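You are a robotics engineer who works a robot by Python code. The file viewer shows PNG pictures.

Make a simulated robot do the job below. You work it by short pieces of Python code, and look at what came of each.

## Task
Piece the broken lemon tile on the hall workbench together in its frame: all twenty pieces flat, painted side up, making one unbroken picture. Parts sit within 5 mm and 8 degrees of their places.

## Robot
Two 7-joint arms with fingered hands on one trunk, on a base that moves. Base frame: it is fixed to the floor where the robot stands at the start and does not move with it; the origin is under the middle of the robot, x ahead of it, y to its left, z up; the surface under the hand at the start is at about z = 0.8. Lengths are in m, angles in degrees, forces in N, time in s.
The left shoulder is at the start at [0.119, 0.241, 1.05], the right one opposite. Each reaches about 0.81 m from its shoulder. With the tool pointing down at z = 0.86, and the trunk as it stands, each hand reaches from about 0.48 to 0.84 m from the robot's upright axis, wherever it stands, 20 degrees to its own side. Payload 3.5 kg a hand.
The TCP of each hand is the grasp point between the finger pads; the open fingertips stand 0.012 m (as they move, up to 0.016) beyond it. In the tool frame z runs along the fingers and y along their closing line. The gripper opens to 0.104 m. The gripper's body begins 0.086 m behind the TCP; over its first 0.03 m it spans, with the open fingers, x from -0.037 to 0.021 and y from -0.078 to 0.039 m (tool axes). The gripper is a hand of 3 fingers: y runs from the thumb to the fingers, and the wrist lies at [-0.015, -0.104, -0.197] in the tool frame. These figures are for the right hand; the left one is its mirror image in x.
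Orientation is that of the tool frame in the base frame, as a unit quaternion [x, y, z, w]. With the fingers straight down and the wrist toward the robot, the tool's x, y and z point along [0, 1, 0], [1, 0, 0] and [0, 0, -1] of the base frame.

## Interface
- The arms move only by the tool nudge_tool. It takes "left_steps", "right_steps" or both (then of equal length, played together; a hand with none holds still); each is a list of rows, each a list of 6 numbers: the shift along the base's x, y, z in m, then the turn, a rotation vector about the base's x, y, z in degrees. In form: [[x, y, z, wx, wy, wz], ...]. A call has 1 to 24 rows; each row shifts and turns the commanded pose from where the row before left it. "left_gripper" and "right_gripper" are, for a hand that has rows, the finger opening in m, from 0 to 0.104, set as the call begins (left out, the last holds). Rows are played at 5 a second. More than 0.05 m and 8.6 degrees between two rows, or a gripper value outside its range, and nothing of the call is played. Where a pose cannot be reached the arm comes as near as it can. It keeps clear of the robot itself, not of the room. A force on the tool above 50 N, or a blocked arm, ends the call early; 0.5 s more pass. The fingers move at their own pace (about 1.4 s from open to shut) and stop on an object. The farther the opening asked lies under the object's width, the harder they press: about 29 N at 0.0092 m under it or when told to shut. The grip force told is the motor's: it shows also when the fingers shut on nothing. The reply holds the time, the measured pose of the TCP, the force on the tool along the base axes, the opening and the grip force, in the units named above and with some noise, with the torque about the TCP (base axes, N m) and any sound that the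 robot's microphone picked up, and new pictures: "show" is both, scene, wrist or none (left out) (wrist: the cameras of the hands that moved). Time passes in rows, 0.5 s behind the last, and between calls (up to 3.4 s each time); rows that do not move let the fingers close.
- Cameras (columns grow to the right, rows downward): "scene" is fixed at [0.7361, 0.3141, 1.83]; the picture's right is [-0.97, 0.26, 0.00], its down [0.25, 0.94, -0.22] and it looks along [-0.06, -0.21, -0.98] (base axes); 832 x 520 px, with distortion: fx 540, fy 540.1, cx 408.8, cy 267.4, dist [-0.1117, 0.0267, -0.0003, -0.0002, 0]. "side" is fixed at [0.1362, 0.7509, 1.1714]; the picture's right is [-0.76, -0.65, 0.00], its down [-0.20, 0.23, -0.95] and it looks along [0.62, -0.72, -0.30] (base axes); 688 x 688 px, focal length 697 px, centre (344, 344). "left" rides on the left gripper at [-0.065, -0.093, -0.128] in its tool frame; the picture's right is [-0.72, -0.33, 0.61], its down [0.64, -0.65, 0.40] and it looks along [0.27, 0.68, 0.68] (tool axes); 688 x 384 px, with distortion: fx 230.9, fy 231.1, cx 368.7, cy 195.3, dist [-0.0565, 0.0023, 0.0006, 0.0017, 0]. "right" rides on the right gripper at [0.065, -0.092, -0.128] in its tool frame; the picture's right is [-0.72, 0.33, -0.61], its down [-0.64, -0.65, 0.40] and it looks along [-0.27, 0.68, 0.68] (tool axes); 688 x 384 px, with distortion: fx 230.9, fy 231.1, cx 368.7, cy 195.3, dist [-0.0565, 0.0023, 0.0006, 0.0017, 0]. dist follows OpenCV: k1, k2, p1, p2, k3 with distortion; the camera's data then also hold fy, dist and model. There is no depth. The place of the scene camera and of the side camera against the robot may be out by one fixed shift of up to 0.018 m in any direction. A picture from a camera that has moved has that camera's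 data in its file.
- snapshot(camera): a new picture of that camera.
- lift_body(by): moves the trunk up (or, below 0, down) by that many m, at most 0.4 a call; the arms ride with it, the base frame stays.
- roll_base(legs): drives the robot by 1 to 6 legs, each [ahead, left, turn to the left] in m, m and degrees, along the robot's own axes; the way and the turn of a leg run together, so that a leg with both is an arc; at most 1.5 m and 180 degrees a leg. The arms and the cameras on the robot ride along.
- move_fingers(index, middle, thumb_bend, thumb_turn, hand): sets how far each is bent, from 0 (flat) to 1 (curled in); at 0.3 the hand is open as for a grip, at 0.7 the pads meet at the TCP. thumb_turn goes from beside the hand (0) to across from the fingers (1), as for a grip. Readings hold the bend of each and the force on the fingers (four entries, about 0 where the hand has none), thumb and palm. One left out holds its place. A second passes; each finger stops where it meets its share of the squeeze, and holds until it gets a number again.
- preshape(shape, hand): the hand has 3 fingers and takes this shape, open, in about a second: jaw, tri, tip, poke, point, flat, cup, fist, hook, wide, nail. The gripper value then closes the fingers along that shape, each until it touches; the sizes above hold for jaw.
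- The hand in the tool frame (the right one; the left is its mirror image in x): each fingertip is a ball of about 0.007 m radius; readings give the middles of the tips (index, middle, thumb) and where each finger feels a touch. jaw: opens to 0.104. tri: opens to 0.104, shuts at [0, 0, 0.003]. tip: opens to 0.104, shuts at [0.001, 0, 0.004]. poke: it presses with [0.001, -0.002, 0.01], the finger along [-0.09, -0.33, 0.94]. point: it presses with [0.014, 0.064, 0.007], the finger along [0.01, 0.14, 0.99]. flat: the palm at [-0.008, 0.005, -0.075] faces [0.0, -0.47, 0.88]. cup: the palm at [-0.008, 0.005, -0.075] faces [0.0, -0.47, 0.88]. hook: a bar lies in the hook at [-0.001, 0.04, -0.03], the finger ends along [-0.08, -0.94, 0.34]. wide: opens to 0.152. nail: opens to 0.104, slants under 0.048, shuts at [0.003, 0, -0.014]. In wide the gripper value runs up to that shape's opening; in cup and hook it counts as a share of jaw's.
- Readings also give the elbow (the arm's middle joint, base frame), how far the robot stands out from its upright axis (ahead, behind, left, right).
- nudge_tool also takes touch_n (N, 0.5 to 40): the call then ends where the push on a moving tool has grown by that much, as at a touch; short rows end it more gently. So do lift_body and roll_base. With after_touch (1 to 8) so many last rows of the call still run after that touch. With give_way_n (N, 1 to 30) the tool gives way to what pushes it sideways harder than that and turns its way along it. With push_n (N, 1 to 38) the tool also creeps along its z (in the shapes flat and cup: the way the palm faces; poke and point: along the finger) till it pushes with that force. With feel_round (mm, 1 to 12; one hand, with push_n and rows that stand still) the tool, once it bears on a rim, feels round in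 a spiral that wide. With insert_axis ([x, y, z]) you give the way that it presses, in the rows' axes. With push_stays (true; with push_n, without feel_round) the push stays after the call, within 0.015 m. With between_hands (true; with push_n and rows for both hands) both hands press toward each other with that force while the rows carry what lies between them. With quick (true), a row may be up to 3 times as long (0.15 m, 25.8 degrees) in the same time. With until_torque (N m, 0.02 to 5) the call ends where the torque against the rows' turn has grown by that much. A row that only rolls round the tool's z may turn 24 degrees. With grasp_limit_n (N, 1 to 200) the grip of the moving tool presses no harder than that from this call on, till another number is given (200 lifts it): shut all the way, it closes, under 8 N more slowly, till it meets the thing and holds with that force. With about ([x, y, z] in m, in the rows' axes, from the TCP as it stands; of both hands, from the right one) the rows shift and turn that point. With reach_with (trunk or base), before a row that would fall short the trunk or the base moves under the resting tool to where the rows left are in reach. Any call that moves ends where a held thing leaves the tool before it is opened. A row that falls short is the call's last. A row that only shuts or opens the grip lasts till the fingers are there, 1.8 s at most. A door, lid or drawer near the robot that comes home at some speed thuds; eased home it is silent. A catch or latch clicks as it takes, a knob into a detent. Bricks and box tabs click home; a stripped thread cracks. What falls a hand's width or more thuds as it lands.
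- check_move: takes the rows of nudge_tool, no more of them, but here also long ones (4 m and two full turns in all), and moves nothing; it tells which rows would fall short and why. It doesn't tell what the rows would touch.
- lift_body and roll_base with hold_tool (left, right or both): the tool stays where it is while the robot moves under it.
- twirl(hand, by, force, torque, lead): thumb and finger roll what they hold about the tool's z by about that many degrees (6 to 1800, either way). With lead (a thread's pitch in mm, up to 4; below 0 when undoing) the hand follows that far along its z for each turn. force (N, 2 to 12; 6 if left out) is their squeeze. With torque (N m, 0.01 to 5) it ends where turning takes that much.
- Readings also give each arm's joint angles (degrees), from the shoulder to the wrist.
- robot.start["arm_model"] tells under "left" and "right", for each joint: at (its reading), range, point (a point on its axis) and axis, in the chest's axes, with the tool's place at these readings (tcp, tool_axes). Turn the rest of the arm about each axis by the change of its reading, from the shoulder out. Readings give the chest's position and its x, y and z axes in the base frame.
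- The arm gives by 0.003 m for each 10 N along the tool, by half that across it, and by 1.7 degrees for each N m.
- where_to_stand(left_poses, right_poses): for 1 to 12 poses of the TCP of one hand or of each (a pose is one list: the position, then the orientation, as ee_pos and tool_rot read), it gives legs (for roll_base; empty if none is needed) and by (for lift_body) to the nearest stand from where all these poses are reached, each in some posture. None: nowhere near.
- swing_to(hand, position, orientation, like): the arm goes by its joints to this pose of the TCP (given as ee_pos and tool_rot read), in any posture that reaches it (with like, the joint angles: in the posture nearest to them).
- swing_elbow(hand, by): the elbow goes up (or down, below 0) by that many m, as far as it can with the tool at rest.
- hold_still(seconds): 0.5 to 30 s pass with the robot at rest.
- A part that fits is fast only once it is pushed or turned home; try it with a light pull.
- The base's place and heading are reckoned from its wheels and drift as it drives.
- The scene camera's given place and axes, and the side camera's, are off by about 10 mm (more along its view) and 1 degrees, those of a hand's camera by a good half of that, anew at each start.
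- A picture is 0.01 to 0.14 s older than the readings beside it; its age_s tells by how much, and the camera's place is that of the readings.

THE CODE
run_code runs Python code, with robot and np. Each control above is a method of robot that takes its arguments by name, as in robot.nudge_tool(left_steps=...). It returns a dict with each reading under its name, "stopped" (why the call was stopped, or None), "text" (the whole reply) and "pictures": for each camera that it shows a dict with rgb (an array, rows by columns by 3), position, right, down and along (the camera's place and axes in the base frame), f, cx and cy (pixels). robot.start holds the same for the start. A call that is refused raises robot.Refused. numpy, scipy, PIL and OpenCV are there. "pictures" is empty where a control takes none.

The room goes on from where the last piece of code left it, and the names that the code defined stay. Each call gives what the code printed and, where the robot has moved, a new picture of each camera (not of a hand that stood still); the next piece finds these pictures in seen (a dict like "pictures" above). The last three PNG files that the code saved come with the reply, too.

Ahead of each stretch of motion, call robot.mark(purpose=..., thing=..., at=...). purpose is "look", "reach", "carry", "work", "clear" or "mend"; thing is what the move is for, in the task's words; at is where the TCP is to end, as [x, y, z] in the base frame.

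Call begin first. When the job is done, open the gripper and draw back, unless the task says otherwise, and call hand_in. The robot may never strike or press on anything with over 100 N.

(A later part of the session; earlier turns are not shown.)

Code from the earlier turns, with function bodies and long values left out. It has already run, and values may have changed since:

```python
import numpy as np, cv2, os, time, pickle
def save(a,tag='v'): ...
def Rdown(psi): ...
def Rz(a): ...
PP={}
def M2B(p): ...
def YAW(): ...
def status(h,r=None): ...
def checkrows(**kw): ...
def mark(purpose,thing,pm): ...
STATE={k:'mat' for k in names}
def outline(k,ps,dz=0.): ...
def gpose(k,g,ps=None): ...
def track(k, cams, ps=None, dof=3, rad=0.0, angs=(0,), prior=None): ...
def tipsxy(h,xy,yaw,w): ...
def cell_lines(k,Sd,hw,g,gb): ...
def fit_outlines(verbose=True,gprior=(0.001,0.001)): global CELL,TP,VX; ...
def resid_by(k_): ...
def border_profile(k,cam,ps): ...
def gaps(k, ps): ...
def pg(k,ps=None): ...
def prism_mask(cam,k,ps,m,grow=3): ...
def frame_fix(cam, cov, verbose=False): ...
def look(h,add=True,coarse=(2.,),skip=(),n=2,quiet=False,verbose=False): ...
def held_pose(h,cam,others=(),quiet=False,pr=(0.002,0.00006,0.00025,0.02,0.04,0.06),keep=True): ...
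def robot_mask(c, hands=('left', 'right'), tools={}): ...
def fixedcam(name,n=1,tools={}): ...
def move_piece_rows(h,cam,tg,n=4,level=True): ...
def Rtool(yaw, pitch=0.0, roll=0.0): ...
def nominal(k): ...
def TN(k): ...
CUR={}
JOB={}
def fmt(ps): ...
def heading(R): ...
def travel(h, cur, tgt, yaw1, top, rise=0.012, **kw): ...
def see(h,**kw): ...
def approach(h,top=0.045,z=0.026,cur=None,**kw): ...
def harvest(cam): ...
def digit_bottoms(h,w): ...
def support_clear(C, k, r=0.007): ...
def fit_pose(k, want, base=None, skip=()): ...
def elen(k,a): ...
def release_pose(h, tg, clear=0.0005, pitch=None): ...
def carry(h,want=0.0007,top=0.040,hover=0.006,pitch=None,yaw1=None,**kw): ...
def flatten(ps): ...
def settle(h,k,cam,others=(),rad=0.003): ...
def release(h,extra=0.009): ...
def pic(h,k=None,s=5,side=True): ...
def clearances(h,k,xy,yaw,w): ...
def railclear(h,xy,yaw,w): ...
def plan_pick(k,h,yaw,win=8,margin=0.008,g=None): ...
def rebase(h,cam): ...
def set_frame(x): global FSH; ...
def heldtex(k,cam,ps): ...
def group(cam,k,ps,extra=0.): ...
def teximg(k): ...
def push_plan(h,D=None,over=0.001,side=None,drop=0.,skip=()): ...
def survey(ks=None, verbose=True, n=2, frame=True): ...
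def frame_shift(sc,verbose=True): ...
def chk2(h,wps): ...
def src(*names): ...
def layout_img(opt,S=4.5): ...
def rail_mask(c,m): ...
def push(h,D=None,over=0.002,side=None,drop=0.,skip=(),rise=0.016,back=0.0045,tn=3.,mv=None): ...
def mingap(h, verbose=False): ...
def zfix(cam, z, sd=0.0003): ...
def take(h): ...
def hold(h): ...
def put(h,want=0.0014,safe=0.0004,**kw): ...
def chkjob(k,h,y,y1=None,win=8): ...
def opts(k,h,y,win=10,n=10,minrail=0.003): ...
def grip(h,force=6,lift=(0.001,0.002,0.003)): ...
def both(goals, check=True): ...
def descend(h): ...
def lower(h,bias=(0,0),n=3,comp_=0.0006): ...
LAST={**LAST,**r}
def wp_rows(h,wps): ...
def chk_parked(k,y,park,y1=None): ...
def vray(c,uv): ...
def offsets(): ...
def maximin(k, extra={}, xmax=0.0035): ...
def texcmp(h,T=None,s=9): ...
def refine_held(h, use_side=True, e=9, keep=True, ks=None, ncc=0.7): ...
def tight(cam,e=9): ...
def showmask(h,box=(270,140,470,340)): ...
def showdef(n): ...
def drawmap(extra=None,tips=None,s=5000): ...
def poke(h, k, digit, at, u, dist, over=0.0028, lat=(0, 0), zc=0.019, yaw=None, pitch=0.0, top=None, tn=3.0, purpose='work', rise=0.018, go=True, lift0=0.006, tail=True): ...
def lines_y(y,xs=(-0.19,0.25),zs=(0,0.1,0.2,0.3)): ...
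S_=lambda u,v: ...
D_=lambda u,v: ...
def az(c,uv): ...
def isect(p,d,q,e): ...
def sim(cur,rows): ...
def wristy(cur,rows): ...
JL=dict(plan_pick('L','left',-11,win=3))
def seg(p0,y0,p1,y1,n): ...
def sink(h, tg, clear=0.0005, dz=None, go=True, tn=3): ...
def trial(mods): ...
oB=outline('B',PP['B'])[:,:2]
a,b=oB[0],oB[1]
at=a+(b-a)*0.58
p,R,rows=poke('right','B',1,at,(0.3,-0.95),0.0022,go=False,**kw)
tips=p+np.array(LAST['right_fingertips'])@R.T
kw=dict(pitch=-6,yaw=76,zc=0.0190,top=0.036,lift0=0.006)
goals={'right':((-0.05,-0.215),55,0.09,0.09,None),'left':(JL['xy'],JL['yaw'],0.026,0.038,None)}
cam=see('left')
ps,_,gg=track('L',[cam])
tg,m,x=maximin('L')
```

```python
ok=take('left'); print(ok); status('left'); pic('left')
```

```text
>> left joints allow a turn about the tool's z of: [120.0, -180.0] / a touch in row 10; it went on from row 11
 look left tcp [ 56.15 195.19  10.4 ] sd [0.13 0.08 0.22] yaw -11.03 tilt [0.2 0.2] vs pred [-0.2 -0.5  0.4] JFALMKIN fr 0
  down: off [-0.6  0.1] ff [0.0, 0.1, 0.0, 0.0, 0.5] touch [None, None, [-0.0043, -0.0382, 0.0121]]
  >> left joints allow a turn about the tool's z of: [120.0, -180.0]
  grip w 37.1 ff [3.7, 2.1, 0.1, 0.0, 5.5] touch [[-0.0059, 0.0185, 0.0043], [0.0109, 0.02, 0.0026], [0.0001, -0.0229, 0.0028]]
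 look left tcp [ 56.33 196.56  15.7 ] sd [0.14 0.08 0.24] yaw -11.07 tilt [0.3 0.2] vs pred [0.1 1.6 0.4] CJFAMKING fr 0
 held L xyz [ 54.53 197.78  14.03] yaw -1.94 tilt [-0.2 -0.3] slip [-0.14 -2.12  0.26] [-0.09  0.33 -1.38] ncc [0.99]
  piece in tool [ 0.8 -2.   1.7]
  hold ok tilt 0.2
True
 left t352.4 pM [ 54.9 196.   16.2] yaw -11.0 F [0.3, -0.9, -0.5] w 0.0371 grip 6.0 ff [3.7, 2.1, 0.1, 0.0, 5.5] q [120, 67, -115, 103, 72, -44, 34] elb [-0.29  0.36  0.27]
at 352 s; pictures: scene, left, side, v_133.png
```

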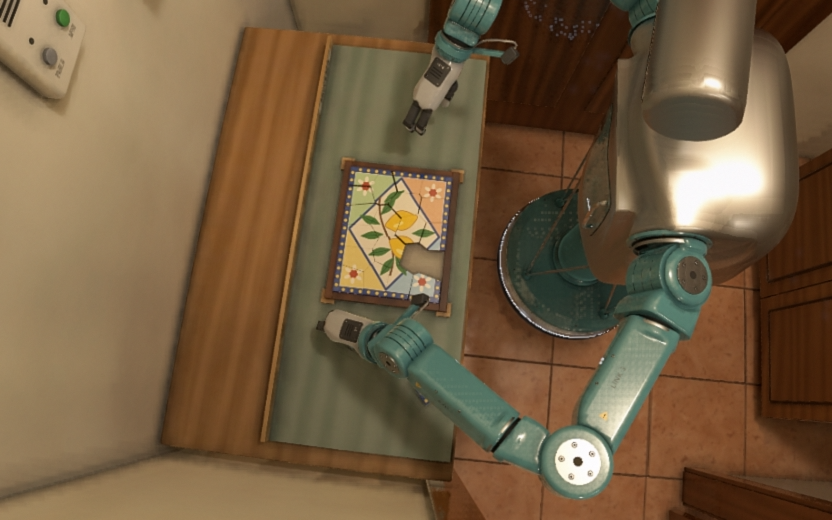

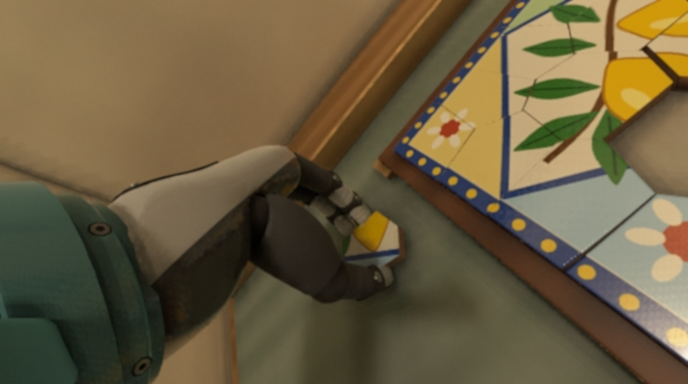

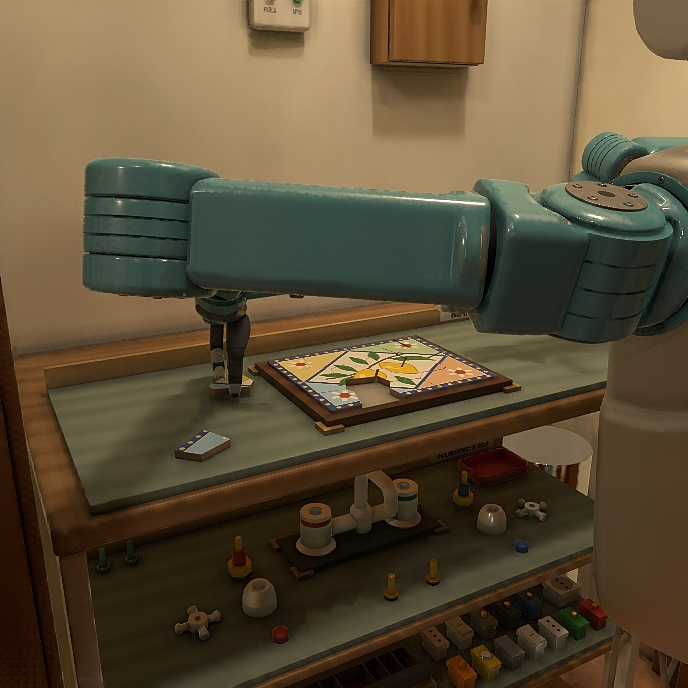

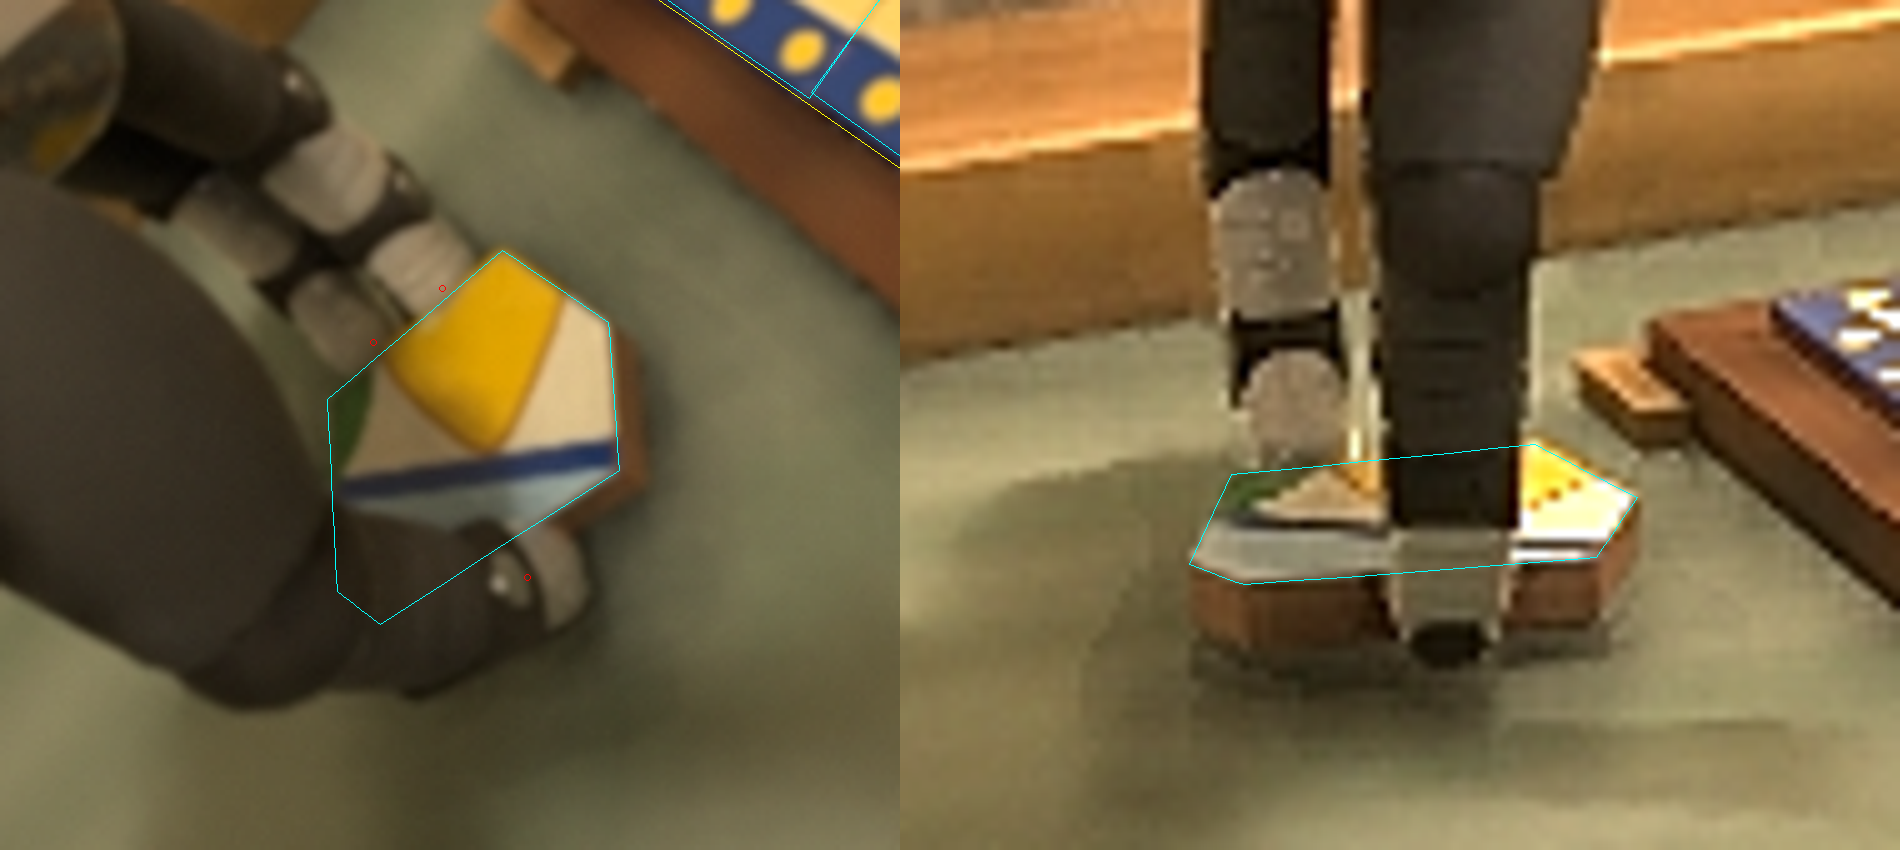

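```python
tgL=maximin('L',extra={'A':0.0006})[0]; pg('L',tgL)
want={a:float(v.mean()) for a,v in gaps('L',tgL).items()}; want['*']=0.0013
cam=carry('left',want=want,hover=0.0070,pitch=5.5)
status('left'); refine_held('left',False); sink('left',tgL,go=False); pic('left')
```

```text
gaps L {'A': [1.51, 1.51], 'B': [2.14, 2.61], 'D': [0.92, 1.67], 'C': [0.92, 1.24], 'J': [1.98, 2.16]}
  gaps L {'A': [1.67, 1.35], 'B': [2.24, 2.5], 'D': [1.0, 1.58], 'C': [0.93, 1.17], 'J': [2.11, 2.03]}
  release at xyz [-42.96  44.49  25.26] yaw -1.29 tilt [-5.4  1. ] pitch 5.5 digit clearance [0.5 0.5 4.6] end yaw -10
  >> left joints allow a turn about the tool's z of: [230.0, -100.0]
  w 37.1 ff [3.6, 1.9, 0.0, 0.0, 5.5] touch [[-0.0058, 0.0186, 0.0033], [0.0107, 0.0198, 0.0033], [0.0, -0.0233, 0.0029]]
 look left tcp [-42.27  41.38  35.03] sd [0.09 0.07 0.12] yaw -10.49 tilt [ 5.3 -1.5] vs pred [-0.4  0.9 -0.8] DEOBCTRNQ fr 0
 held L xyz [-43.93  42.43  33.11] yaw -1.48 tilt [-5.3  1.7] slip [-0.11 -0.01  0.07] [-0.21 -0.25  0.09] ncc [0.97]
  gaps L {'A': [1.69, 1.51], 'B': [0.15, 0.51], 'D': [-1.17, -0.51], 'C': [2.72, 3.0], 'J': [4.25, 4.28]}
 left t354.4 pM [-43.7  40.6  36. ] yaw -10.4 F [-1.1, 0.2, -0.1] w 0.0371 grip 5.9 ff [3.6, 1.9, 0.0, 0.0, 5.5] q [117, 60, -110, 137, 44, -65, 80] elb [-0.25  0.34  0.28]
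 refined L xyz [-43.95  42.46  33.2 ] yaw -1.48 tilt [-5.3  1.7] tool shift [-0.04  0.01  0.05] dT [ 0.02  0.03 -0.03] [ 0.01 -0.08  0.  ] B0.87/2212 C0.86/2064 D0.86/2151 E0.82/2444 G0.93/2228 H0.88/1661 I0.90/2365 N0.93/2354 O0.87/2448 Q0.95/2349 R0.92/1836 S0.90/1605 T0.91/2089 held0.83/1423
  gaps L {'A': [1.72, 1.53], 'B': [0.18, 0.53], 'D': [-1.15, -0.5], 'C': [2.69, 2.97], 'J': [4.24, 4.27]}
  sink [0.54 2.17 0.  ] yaw -0.26 dz -7.8 digits [0.7 0.5 4.9] bottom [17.6 18.2 16.  14.  13.7 14.5]
at 354 s; pictures: scene, left, side, v_134.png
```

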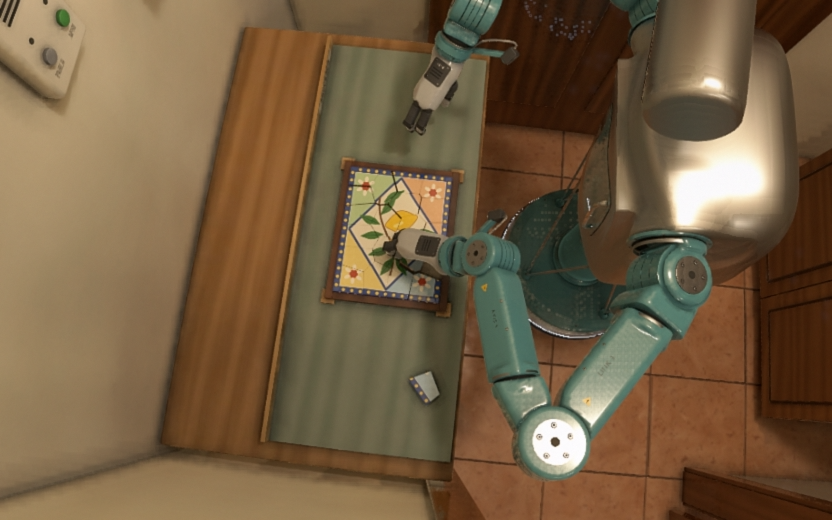

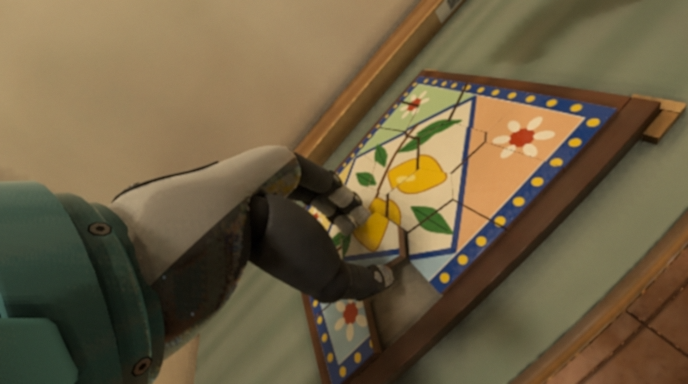

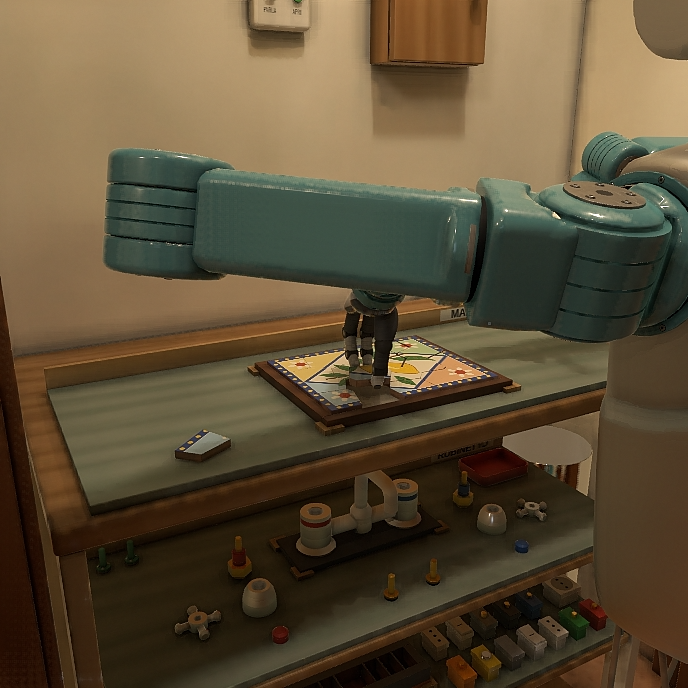

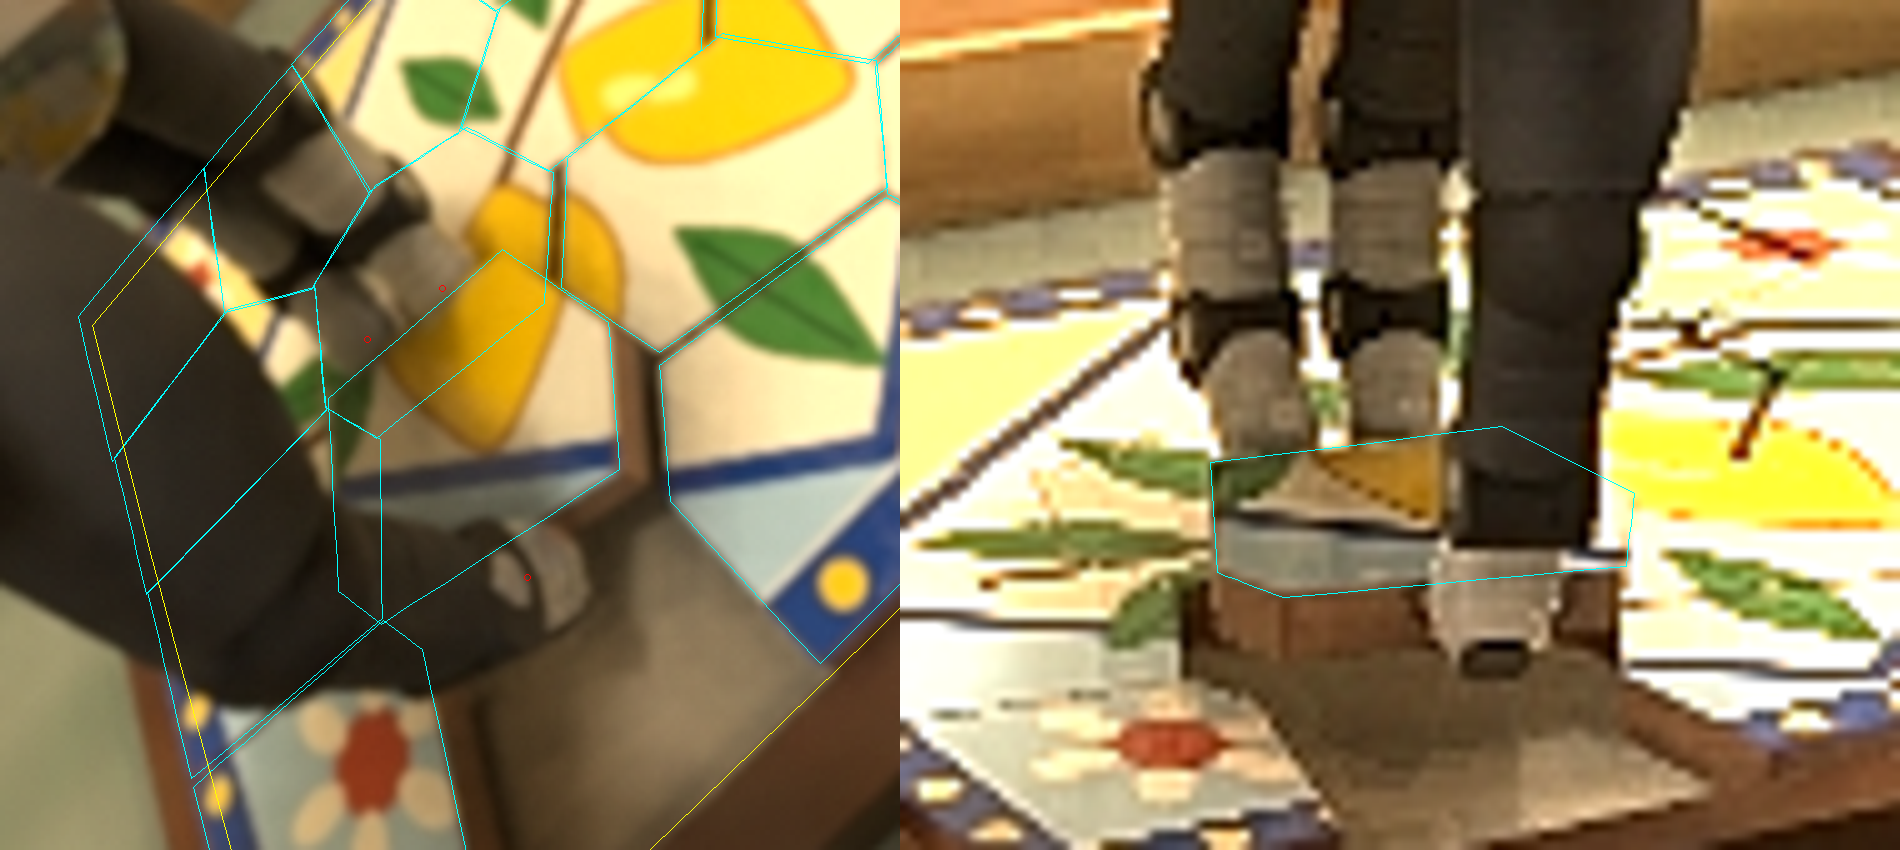

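```python
sink('left',tgL); m=mingap('left',True)
if m>0.0009 and not LAST['stopped']:
    release('left')
pic('left')
```

```text
sink [0.54 2.17 0.  ] yaw -0.26 dz -7.8 digits [0.7 0.5 4.9] bottom [17.6 18.2 16.  14.  13.7 14.5]
  >> left joints allow a turn about the tool's z of: [40.0, -100.0]
 look left tcp [-41.99  44.14  27.55] sd [0.14 0.07 0.2 ] yaw -10.51 tilt [ 5.2 -1.5] vs pred [-0.3 -0.   0.2] DEBOTRN fr 0
  err [-0.21  0.58  0.29] F [0.5, 0.7, 0.3] ff [3.6, 1.8, 0.0, 0.0, 5.4] None
 held L xyz [-43.63  45.2   25.68] yaw -1.52 tilt [-5.3  1.7] slip [-0.01  0.   -0.02] [0.02 0.04 0.02] ncc [1.0]
 refined L xyz [-43.67  45.2   25.77] yaw -1.53 tilt [-5.2  1.8] tool shift [-0.04 -0.    0.08] dT [ 0.  0. -0.] [ 0.   -0.1   0.02] B0.88/2243 C0.84/1965 D0.86/2151 E0.81/2444 G0.91/2228 H0.87/1661 I0.90/2483 N0.92/2354 O0.87/2448 Q0.95/2349 R0.92/1836 S0.89/1605 T0.91/2089 held0.84/1427
  gaps L {'A': [1.96, 1.81], 'B': [2.79, 3.17], 'D': [1.27, 1.95], 'C': [0.3, 0.59], 'J': [1.67, 1.72]}
  bottom [18.  18.5 16.4 14.4 14.1 14.9] digits [np.float64(1.0), np.float64(0.9), np.float64(5.6)]
  open edges {'A': np.float64(1.81), 'B': np.float64(2.79), 'D': np.float64(1.27), 'C': 9.0, 'J': np.float64(1.67)}
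  >> left joints allow a turn about the tool's z of: [40.0, -100.0]
 look left tcp [-42.    44.18  27.57] sd [0.14 0.07 0.2 ] yaw -10.50 tilt [ 5.3 -1.5] vs pred [-0.4  0.   0.1] DEBOTRN fr 0
  lies L xyz [-43.29  44.29  17.1 ] yaw -3.06 tilt [0. 0.] ncc [0.86] | free xyz [-43.34  44.28  17.13] yaw -3.14 tilt [0.3 0.1] [0.86]
  gaps L {'A': [1.31, 2.26], 'B': [1.74, 2.81], 'D': [0.37, 1.62], 'C': [0.95, 1.52], 'J': [1.9, 2.84]}
  drift [-0.06 -0.76  0.  ] ff [0.0, 0.0, 0.0, 0.1, 0.0]
at 357 s; pictures: scene, left, side, v_135.png
```

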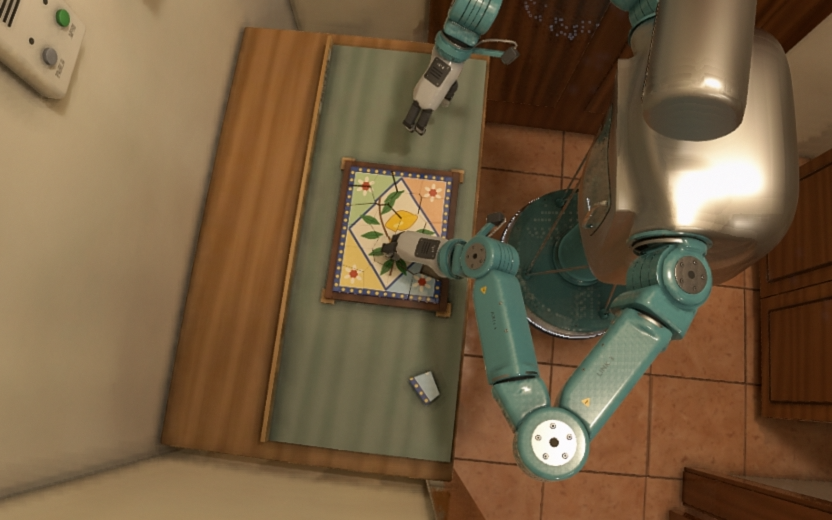

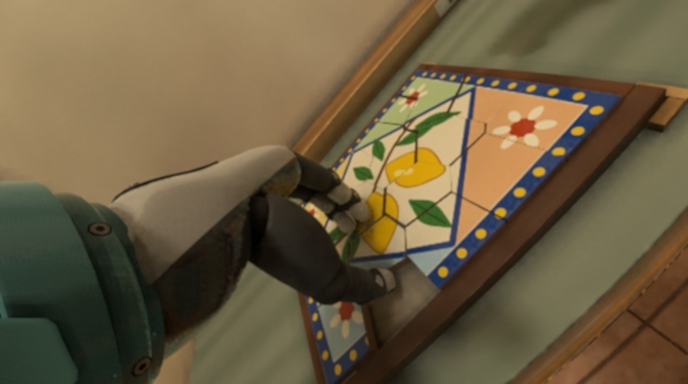

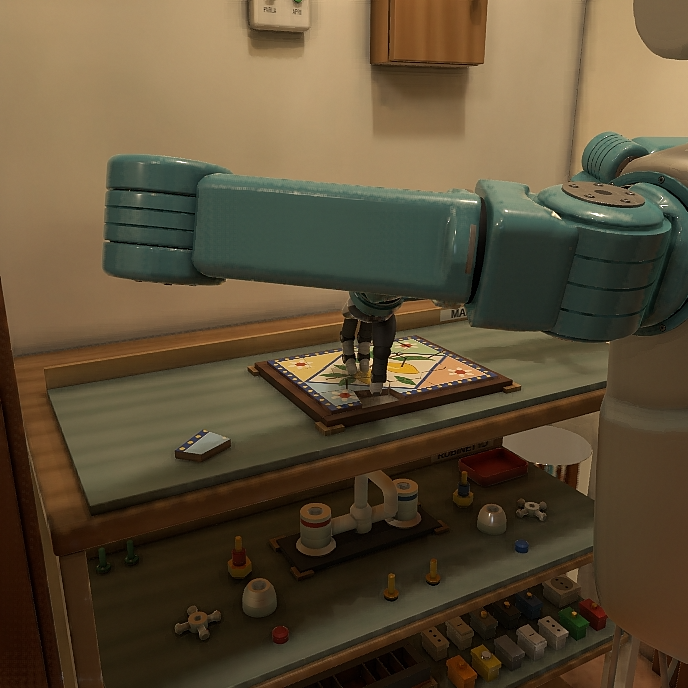

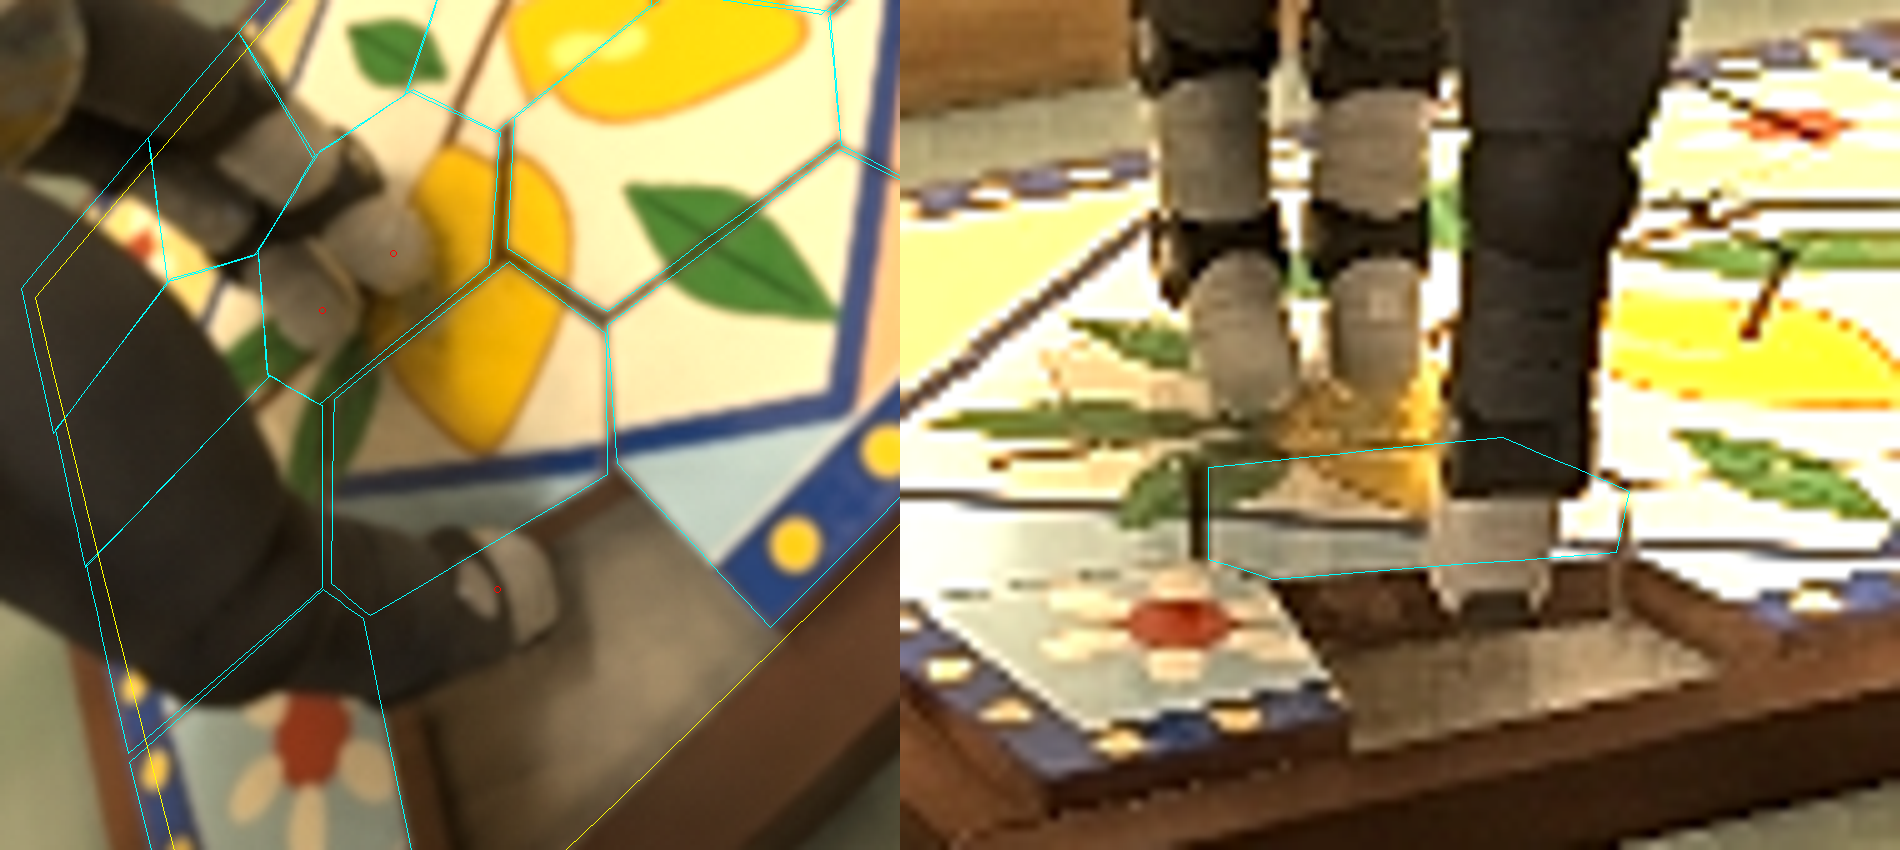

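```python
u,c,mv=push_plan('left',over=0.003); print(u,c,mv)
cam=push('left',over=0.003,tn=3.,mv=tuple(u*0.0056),drop=0.); STATE['L']='set'; status('left')
tg,m,x=maximin('P'); print(m,x); pg('P',tg); pic('left')
```

```text
push with thumb gap to it [4.5] tip z [26.2 26.2 22.1] need [ 1.89 -0.3 ] move [ 4.8 -0.9]
[ 0.98323966 -0.18231778] 0.004538603860625531 [ 0.00482856 -0.00089534]
  push with thumb gap to it [4.5] tip z [26.2 26.2 22.1] need [ 1.89 -0.3 ] move [ 4.8 -0.9]
  >> left joints allow a turn about the tool's z of: [230.0, -100.0]
 look left tcp [-36.7   43.1   43.75] sd [0.09 0.07 0.13] yaw -10.48 tilt [ 5.7 -1.4] vs pred [-0.8  0.4  0.5] DEBOCTRNQ fr 0
  lies L xyz [-41.21  43.96  17.1 ] yaw -1.95 tilt [0. 0.] ncc [0.87] | free xyz [-41.22  43.96  17.1 ] yaw -1.97 tilt [-0.1  0.2] [0.88]
  gaps L {'A': [-0.38, -0.23], 'B': [1.21, 1.78], 'D': [1.41, 2.24], 'C': [2.11, 2.47], 'J': [1.58, 1.88]}
  ff [0.0, 0.0, 0.1, 0.1, 0.0]
 left t359.6 pM [-38.2  42.6  43.9] yaw -10.4 F [-0.2, -0.8, 0.2] w 0.0453 grip 0.0 ff [0.0, 0.0, 0.1, 0.1, 0.0] q [119, 60, -110, 136, 46, -64, 79] elb [-0.25  0.34  0.28]
0.0010718884598910406 [ 0.00086816  0.00071822 -0.        ]
  gaps P {'bottom': [1.07, 1.07], 'C': [1.07, 1.2], 'L': [2.48, 1.07], 'D': [1.77, 1.99]}
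at 360 s; pictures: scene, left, side, v_136.png
```

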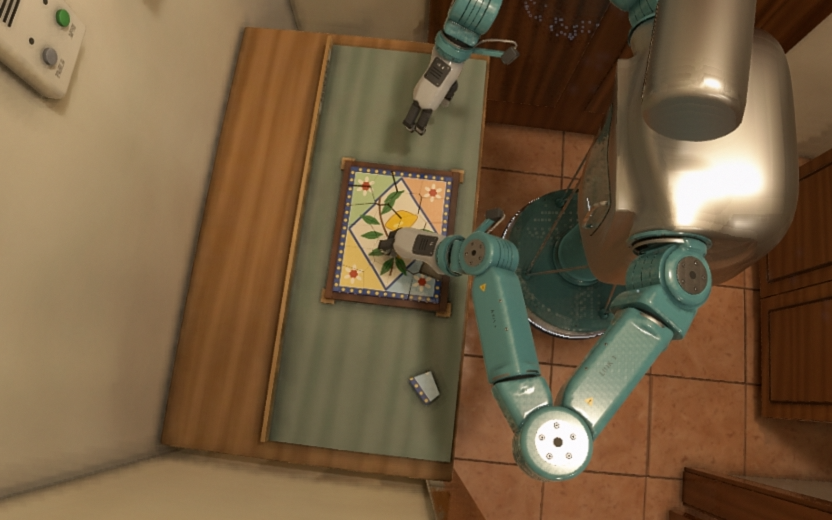

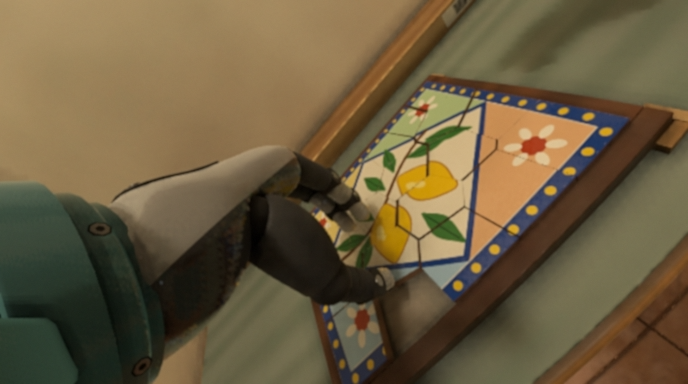

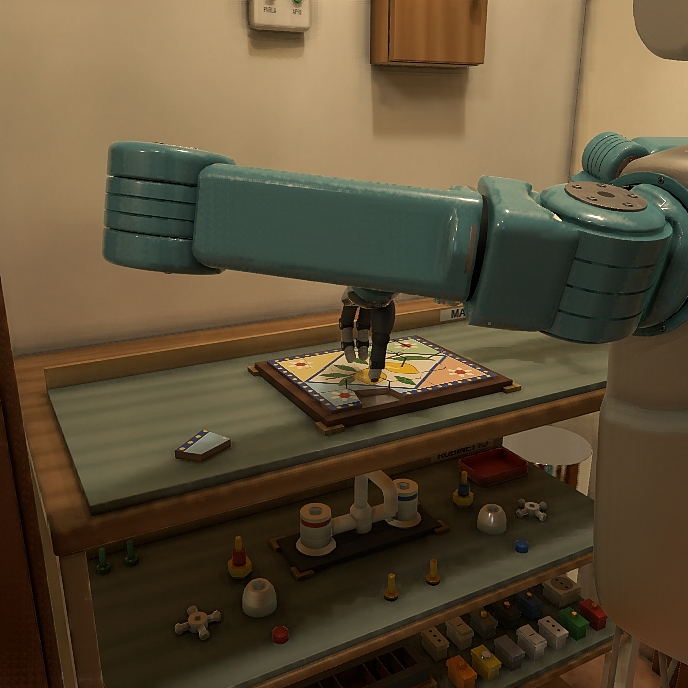

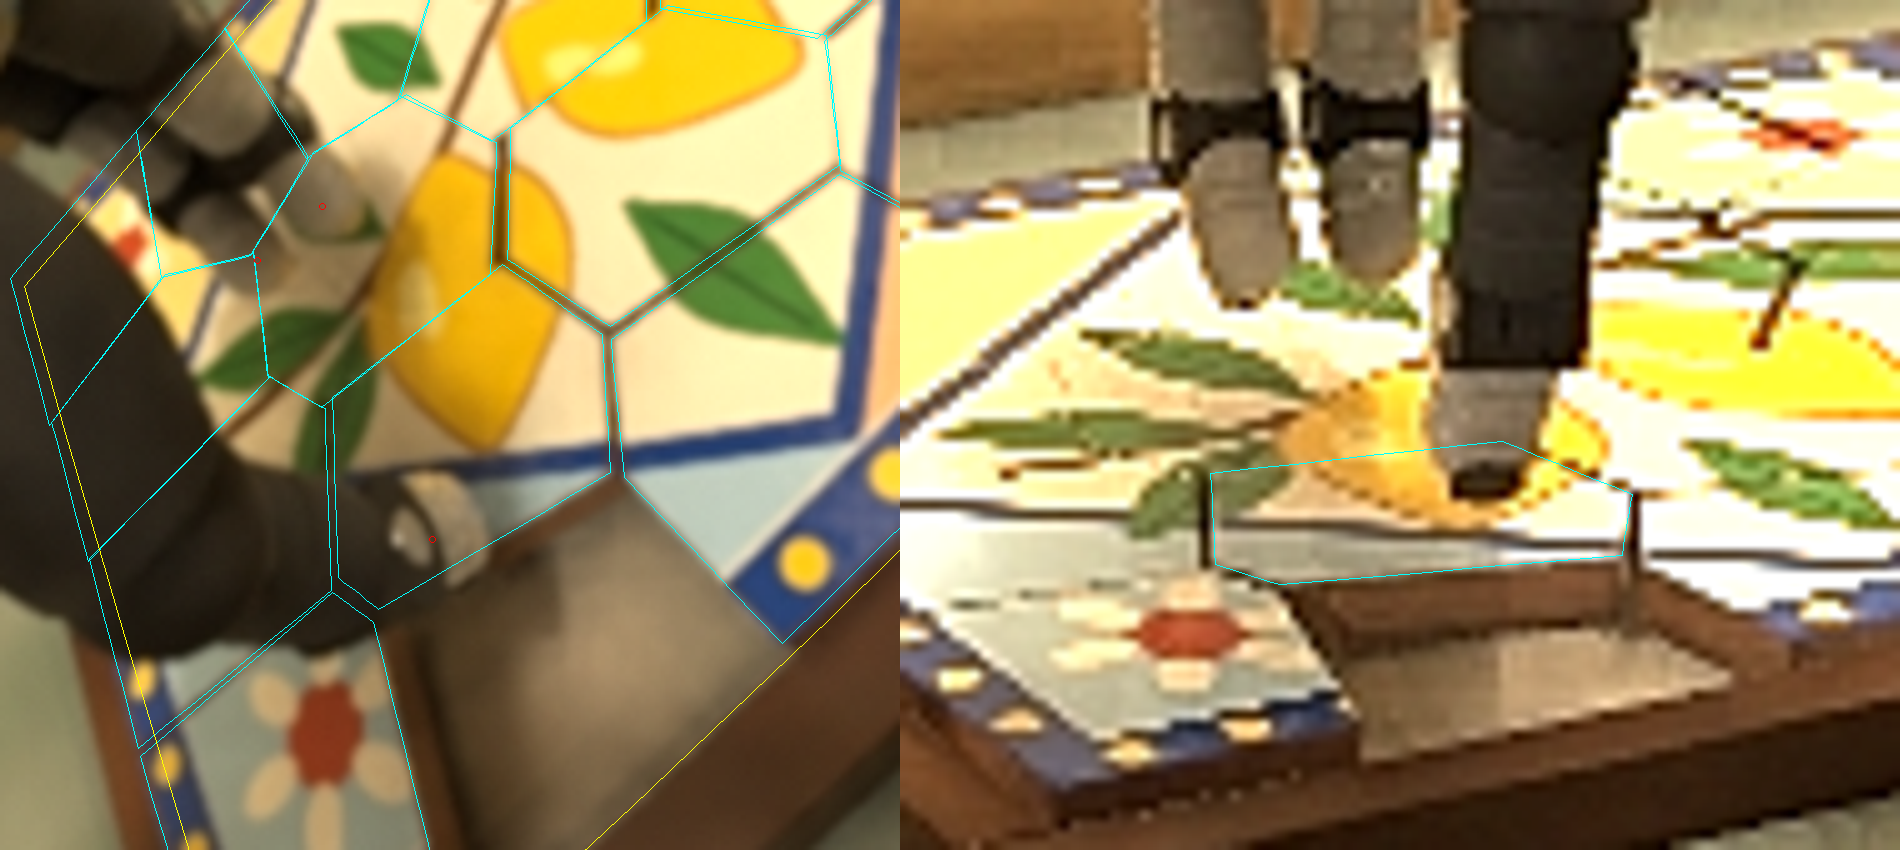

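```python
opts('P','left',-151,win=14,n=12)
print(chkjob('P','left',-151,-12))
J=JOB['left']; tg=maximin('P')[0]; xy,yw=gpose('P',J['g'],tg); print(xy,yw)
tp=np.array(tipsxy('left',xy,yw,J['g']['w'])); print(tp*1e3)
rows=travel('left',CUR['left'].tool,(Rdown(np.radians(J['yaw'])),np.r_[J['xy'],0.026]),J['yaw'],0.045)
print(len(rows),checkrows(left_steps=rows)); print((wristy(CUR['left'].tool,rows)*1e3).round(0).T)
print((np.array([(p+R@[-0.065,-0.093,-0.128])[:2] for R,p in sim(CUR['left'].tool,rows)])*1e3).round(0).T)
print([round(p[2]*1e3) for R,p in sim(CUR['left'].tool,rows)])
```

```text
0 yaw -151 e -1 w 36.7 sc 12 mg 12.8 dy 0.6 (-2, -2, -12) [115.6 100.7 145.4] rail 232.1
1 yaw -150 e -1 w 36.7 sc 13 mg 12.3 dy 0.9 (-3, -3, -11) [115.  100.2 145.7] rail 232.4
2 yaw -151 e -2 w 36.4 sc 13 mg 13.8 dy 0.6 (-2, -2, -12) [116.5 101.6 146. ] rail 232.8
3 yaw -151 e 0 w 36.9 sc 13 mg 11.8 dy 0.6 (-2, -2, -12) [114.7  99.8 144.7] rail 231.4
4 yaw -149 e -1 w 36.7 sc 13 mg 11.8 dy 1.2 (-4, -4, -10) [114.3  99.7 146. ] rail 232.7
5 yaw -150 e 0 w 36.9 sc 13 mg 11.3 dy 0.9 (-3, -3, -11) [114.1  99.3 145.1] rail 231.7
6 yaw -150 e -2 w 36.4 sc 13 mg 13.3 dy 0.9 (-3, -3, -11) [115.9 101.1 146.3] rail 233.1
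7 yaw -151 e -3 w 36.2 sc 13 mg 13.6 dy 0.6 (-2, -2, -12) [117.4 102.5 146.6] rail 233.4
8 yaw -151 e 1 w 37.2 sc 13 mg 10.8 dy 0.6 (-2, -2, -12) [113.8  98.9 144.1] rail 230.8
9 yaw -148 e -1 w 36.7 sc 14 mg 11.4 dy 1.5 (-5, -5, -9) [113.7  99.2 146.3] rail 233.0
10 yaw -149 e -2 w 36.4 sc 14 mg 12.8 dy 1.2 (-4, -4, -10) [115.2 100.6 146.6] rail 233.3
11 yaw -149 e 0 w 36.9 sc 14 mg 10.8 dy 1.2 (-4, -4, -10) [113.4  98.8 145.4] rail 232.0
pick P left xy [-92.4 283.6] yaw -151.0 w 36.7 sc 12 ang (-2, -2, -12) e -1 mg 13 dy 0.6 clear own [3.7 3.1 3.9] others [115.6 100.7 145.4] rail 232
   -> -12 left hand would fall short: row 7, 8 (row 7: joint 4 at its end (1 is at the shoulder); short by 0.013 m and 7.0 degrees; the last pose is in reach with the trunk moved by 0.05 m; with reach_with the robot looks for a place from which the rows are in reach)
None
[-0.08115666  0.05294797] -11.615201198084034
[[ -57.73914527   42.00913348]
 [ -54.31640256   58.66100521]
 [-106.36992029   58.13048215]]
19 (True, 'every row is in reach')
[[-155. -153. -148. -140. -131. -120. -108.  -95.  -82.  -69.  -56.  -43.
   -31.  -21.  -12.   -4.    2.    6.    7.    6.]
 [  81.  100.  129.  156.  181.  205.  226.  246.  262.  277.  289.  299.
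   307.  312.  316.  319.  320.  320.  320.  319.]]
[[-152. -158. -164. -167. -169. -168. -165. -160. -154. -145. -135. -124.
  -113. -100.  -87.  -75.  -62.  -51.  -42.  -42.]
 [  -1.   18.   48.   78.  109.  139.  168.  196.  223.  248.  272.  293.
   313.  330.  345.  359.  369.  378.  384.  384.]]
[44, 45, 45, 45, 45, 45, 45, 45, 45, 45, 45, 45, 45, 45, 45, 45, 45, 45, 36, 26]
at 360 s; pictures: scene, side
```

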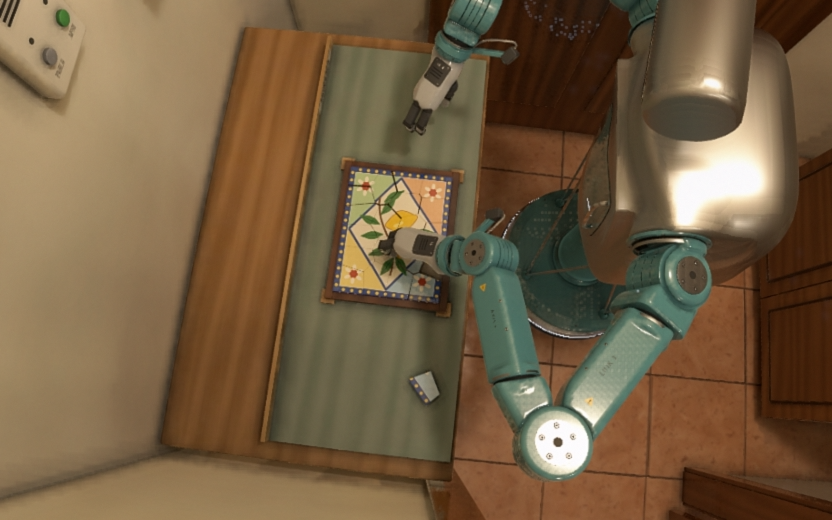

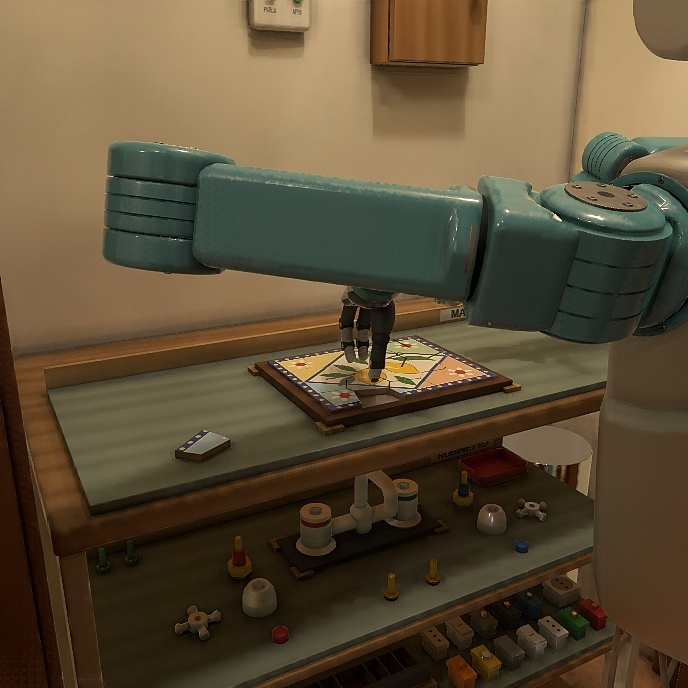

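```python
from scipy.spatial.transform import Rotation as Rot_
def poseB(p,R):
    return [float(v) for v in list(M2B(np.array(p)))+list(Rot_.from_matrix(Rz(YAW())@R).as_quat())]
print(poseB(CUR['left'].tool[1],CUR['left'].tool[0]),LAST['left_ee_pos'],LAST['left_tool_rot'])
pick=poseB(np.r_[J['xy'],0.008],Rtool(-151,0))
for pitch,dx in ((0,0),(5,0),(6,-0.006),(6,-0.02)):
    place=[poseB([-0.081+dx,0.053,z],Rtool(-12,pitch)) for z in (0.024,0.04)]
    r=robot.where_to_stand(left_poses=[pick]+place); print(pitch,dx,r['text'][:300])
print(LAST['trunk travel left (down, up)'],LAST['chest position'],LAST['left_joint angles'])
```

```text
[0.6562936118948437, 0.08740545212229274, 0.8566923829786046, 0.8723820331461234, 0.48614800060638086, 0.02231267517541763, 0.045954915697568426] [0.6547, 0.0875, 0.8568] [0.872, 0.487, 0.023, 0.047]
0 0 legs: [[0.0, 0.075, 0.0]]
by: 0.0
5 0 legs: [[0.0, 0.075, 0.0]]
by: 0.0
6 -0.006 legs: [[0.0, 0.15, 0.0]]
by: 0.0
6 -0.02 legs: [[0.0, 0.15, 0.0]]
by: 0.0
[-0.162, 0.592] [0.2061, 0.0547, 1.0677] [119.9, 60.3, -110.9, 136.9, 46.1, -64.9, 79.1]
at 360 s; pictures: scene, side
```

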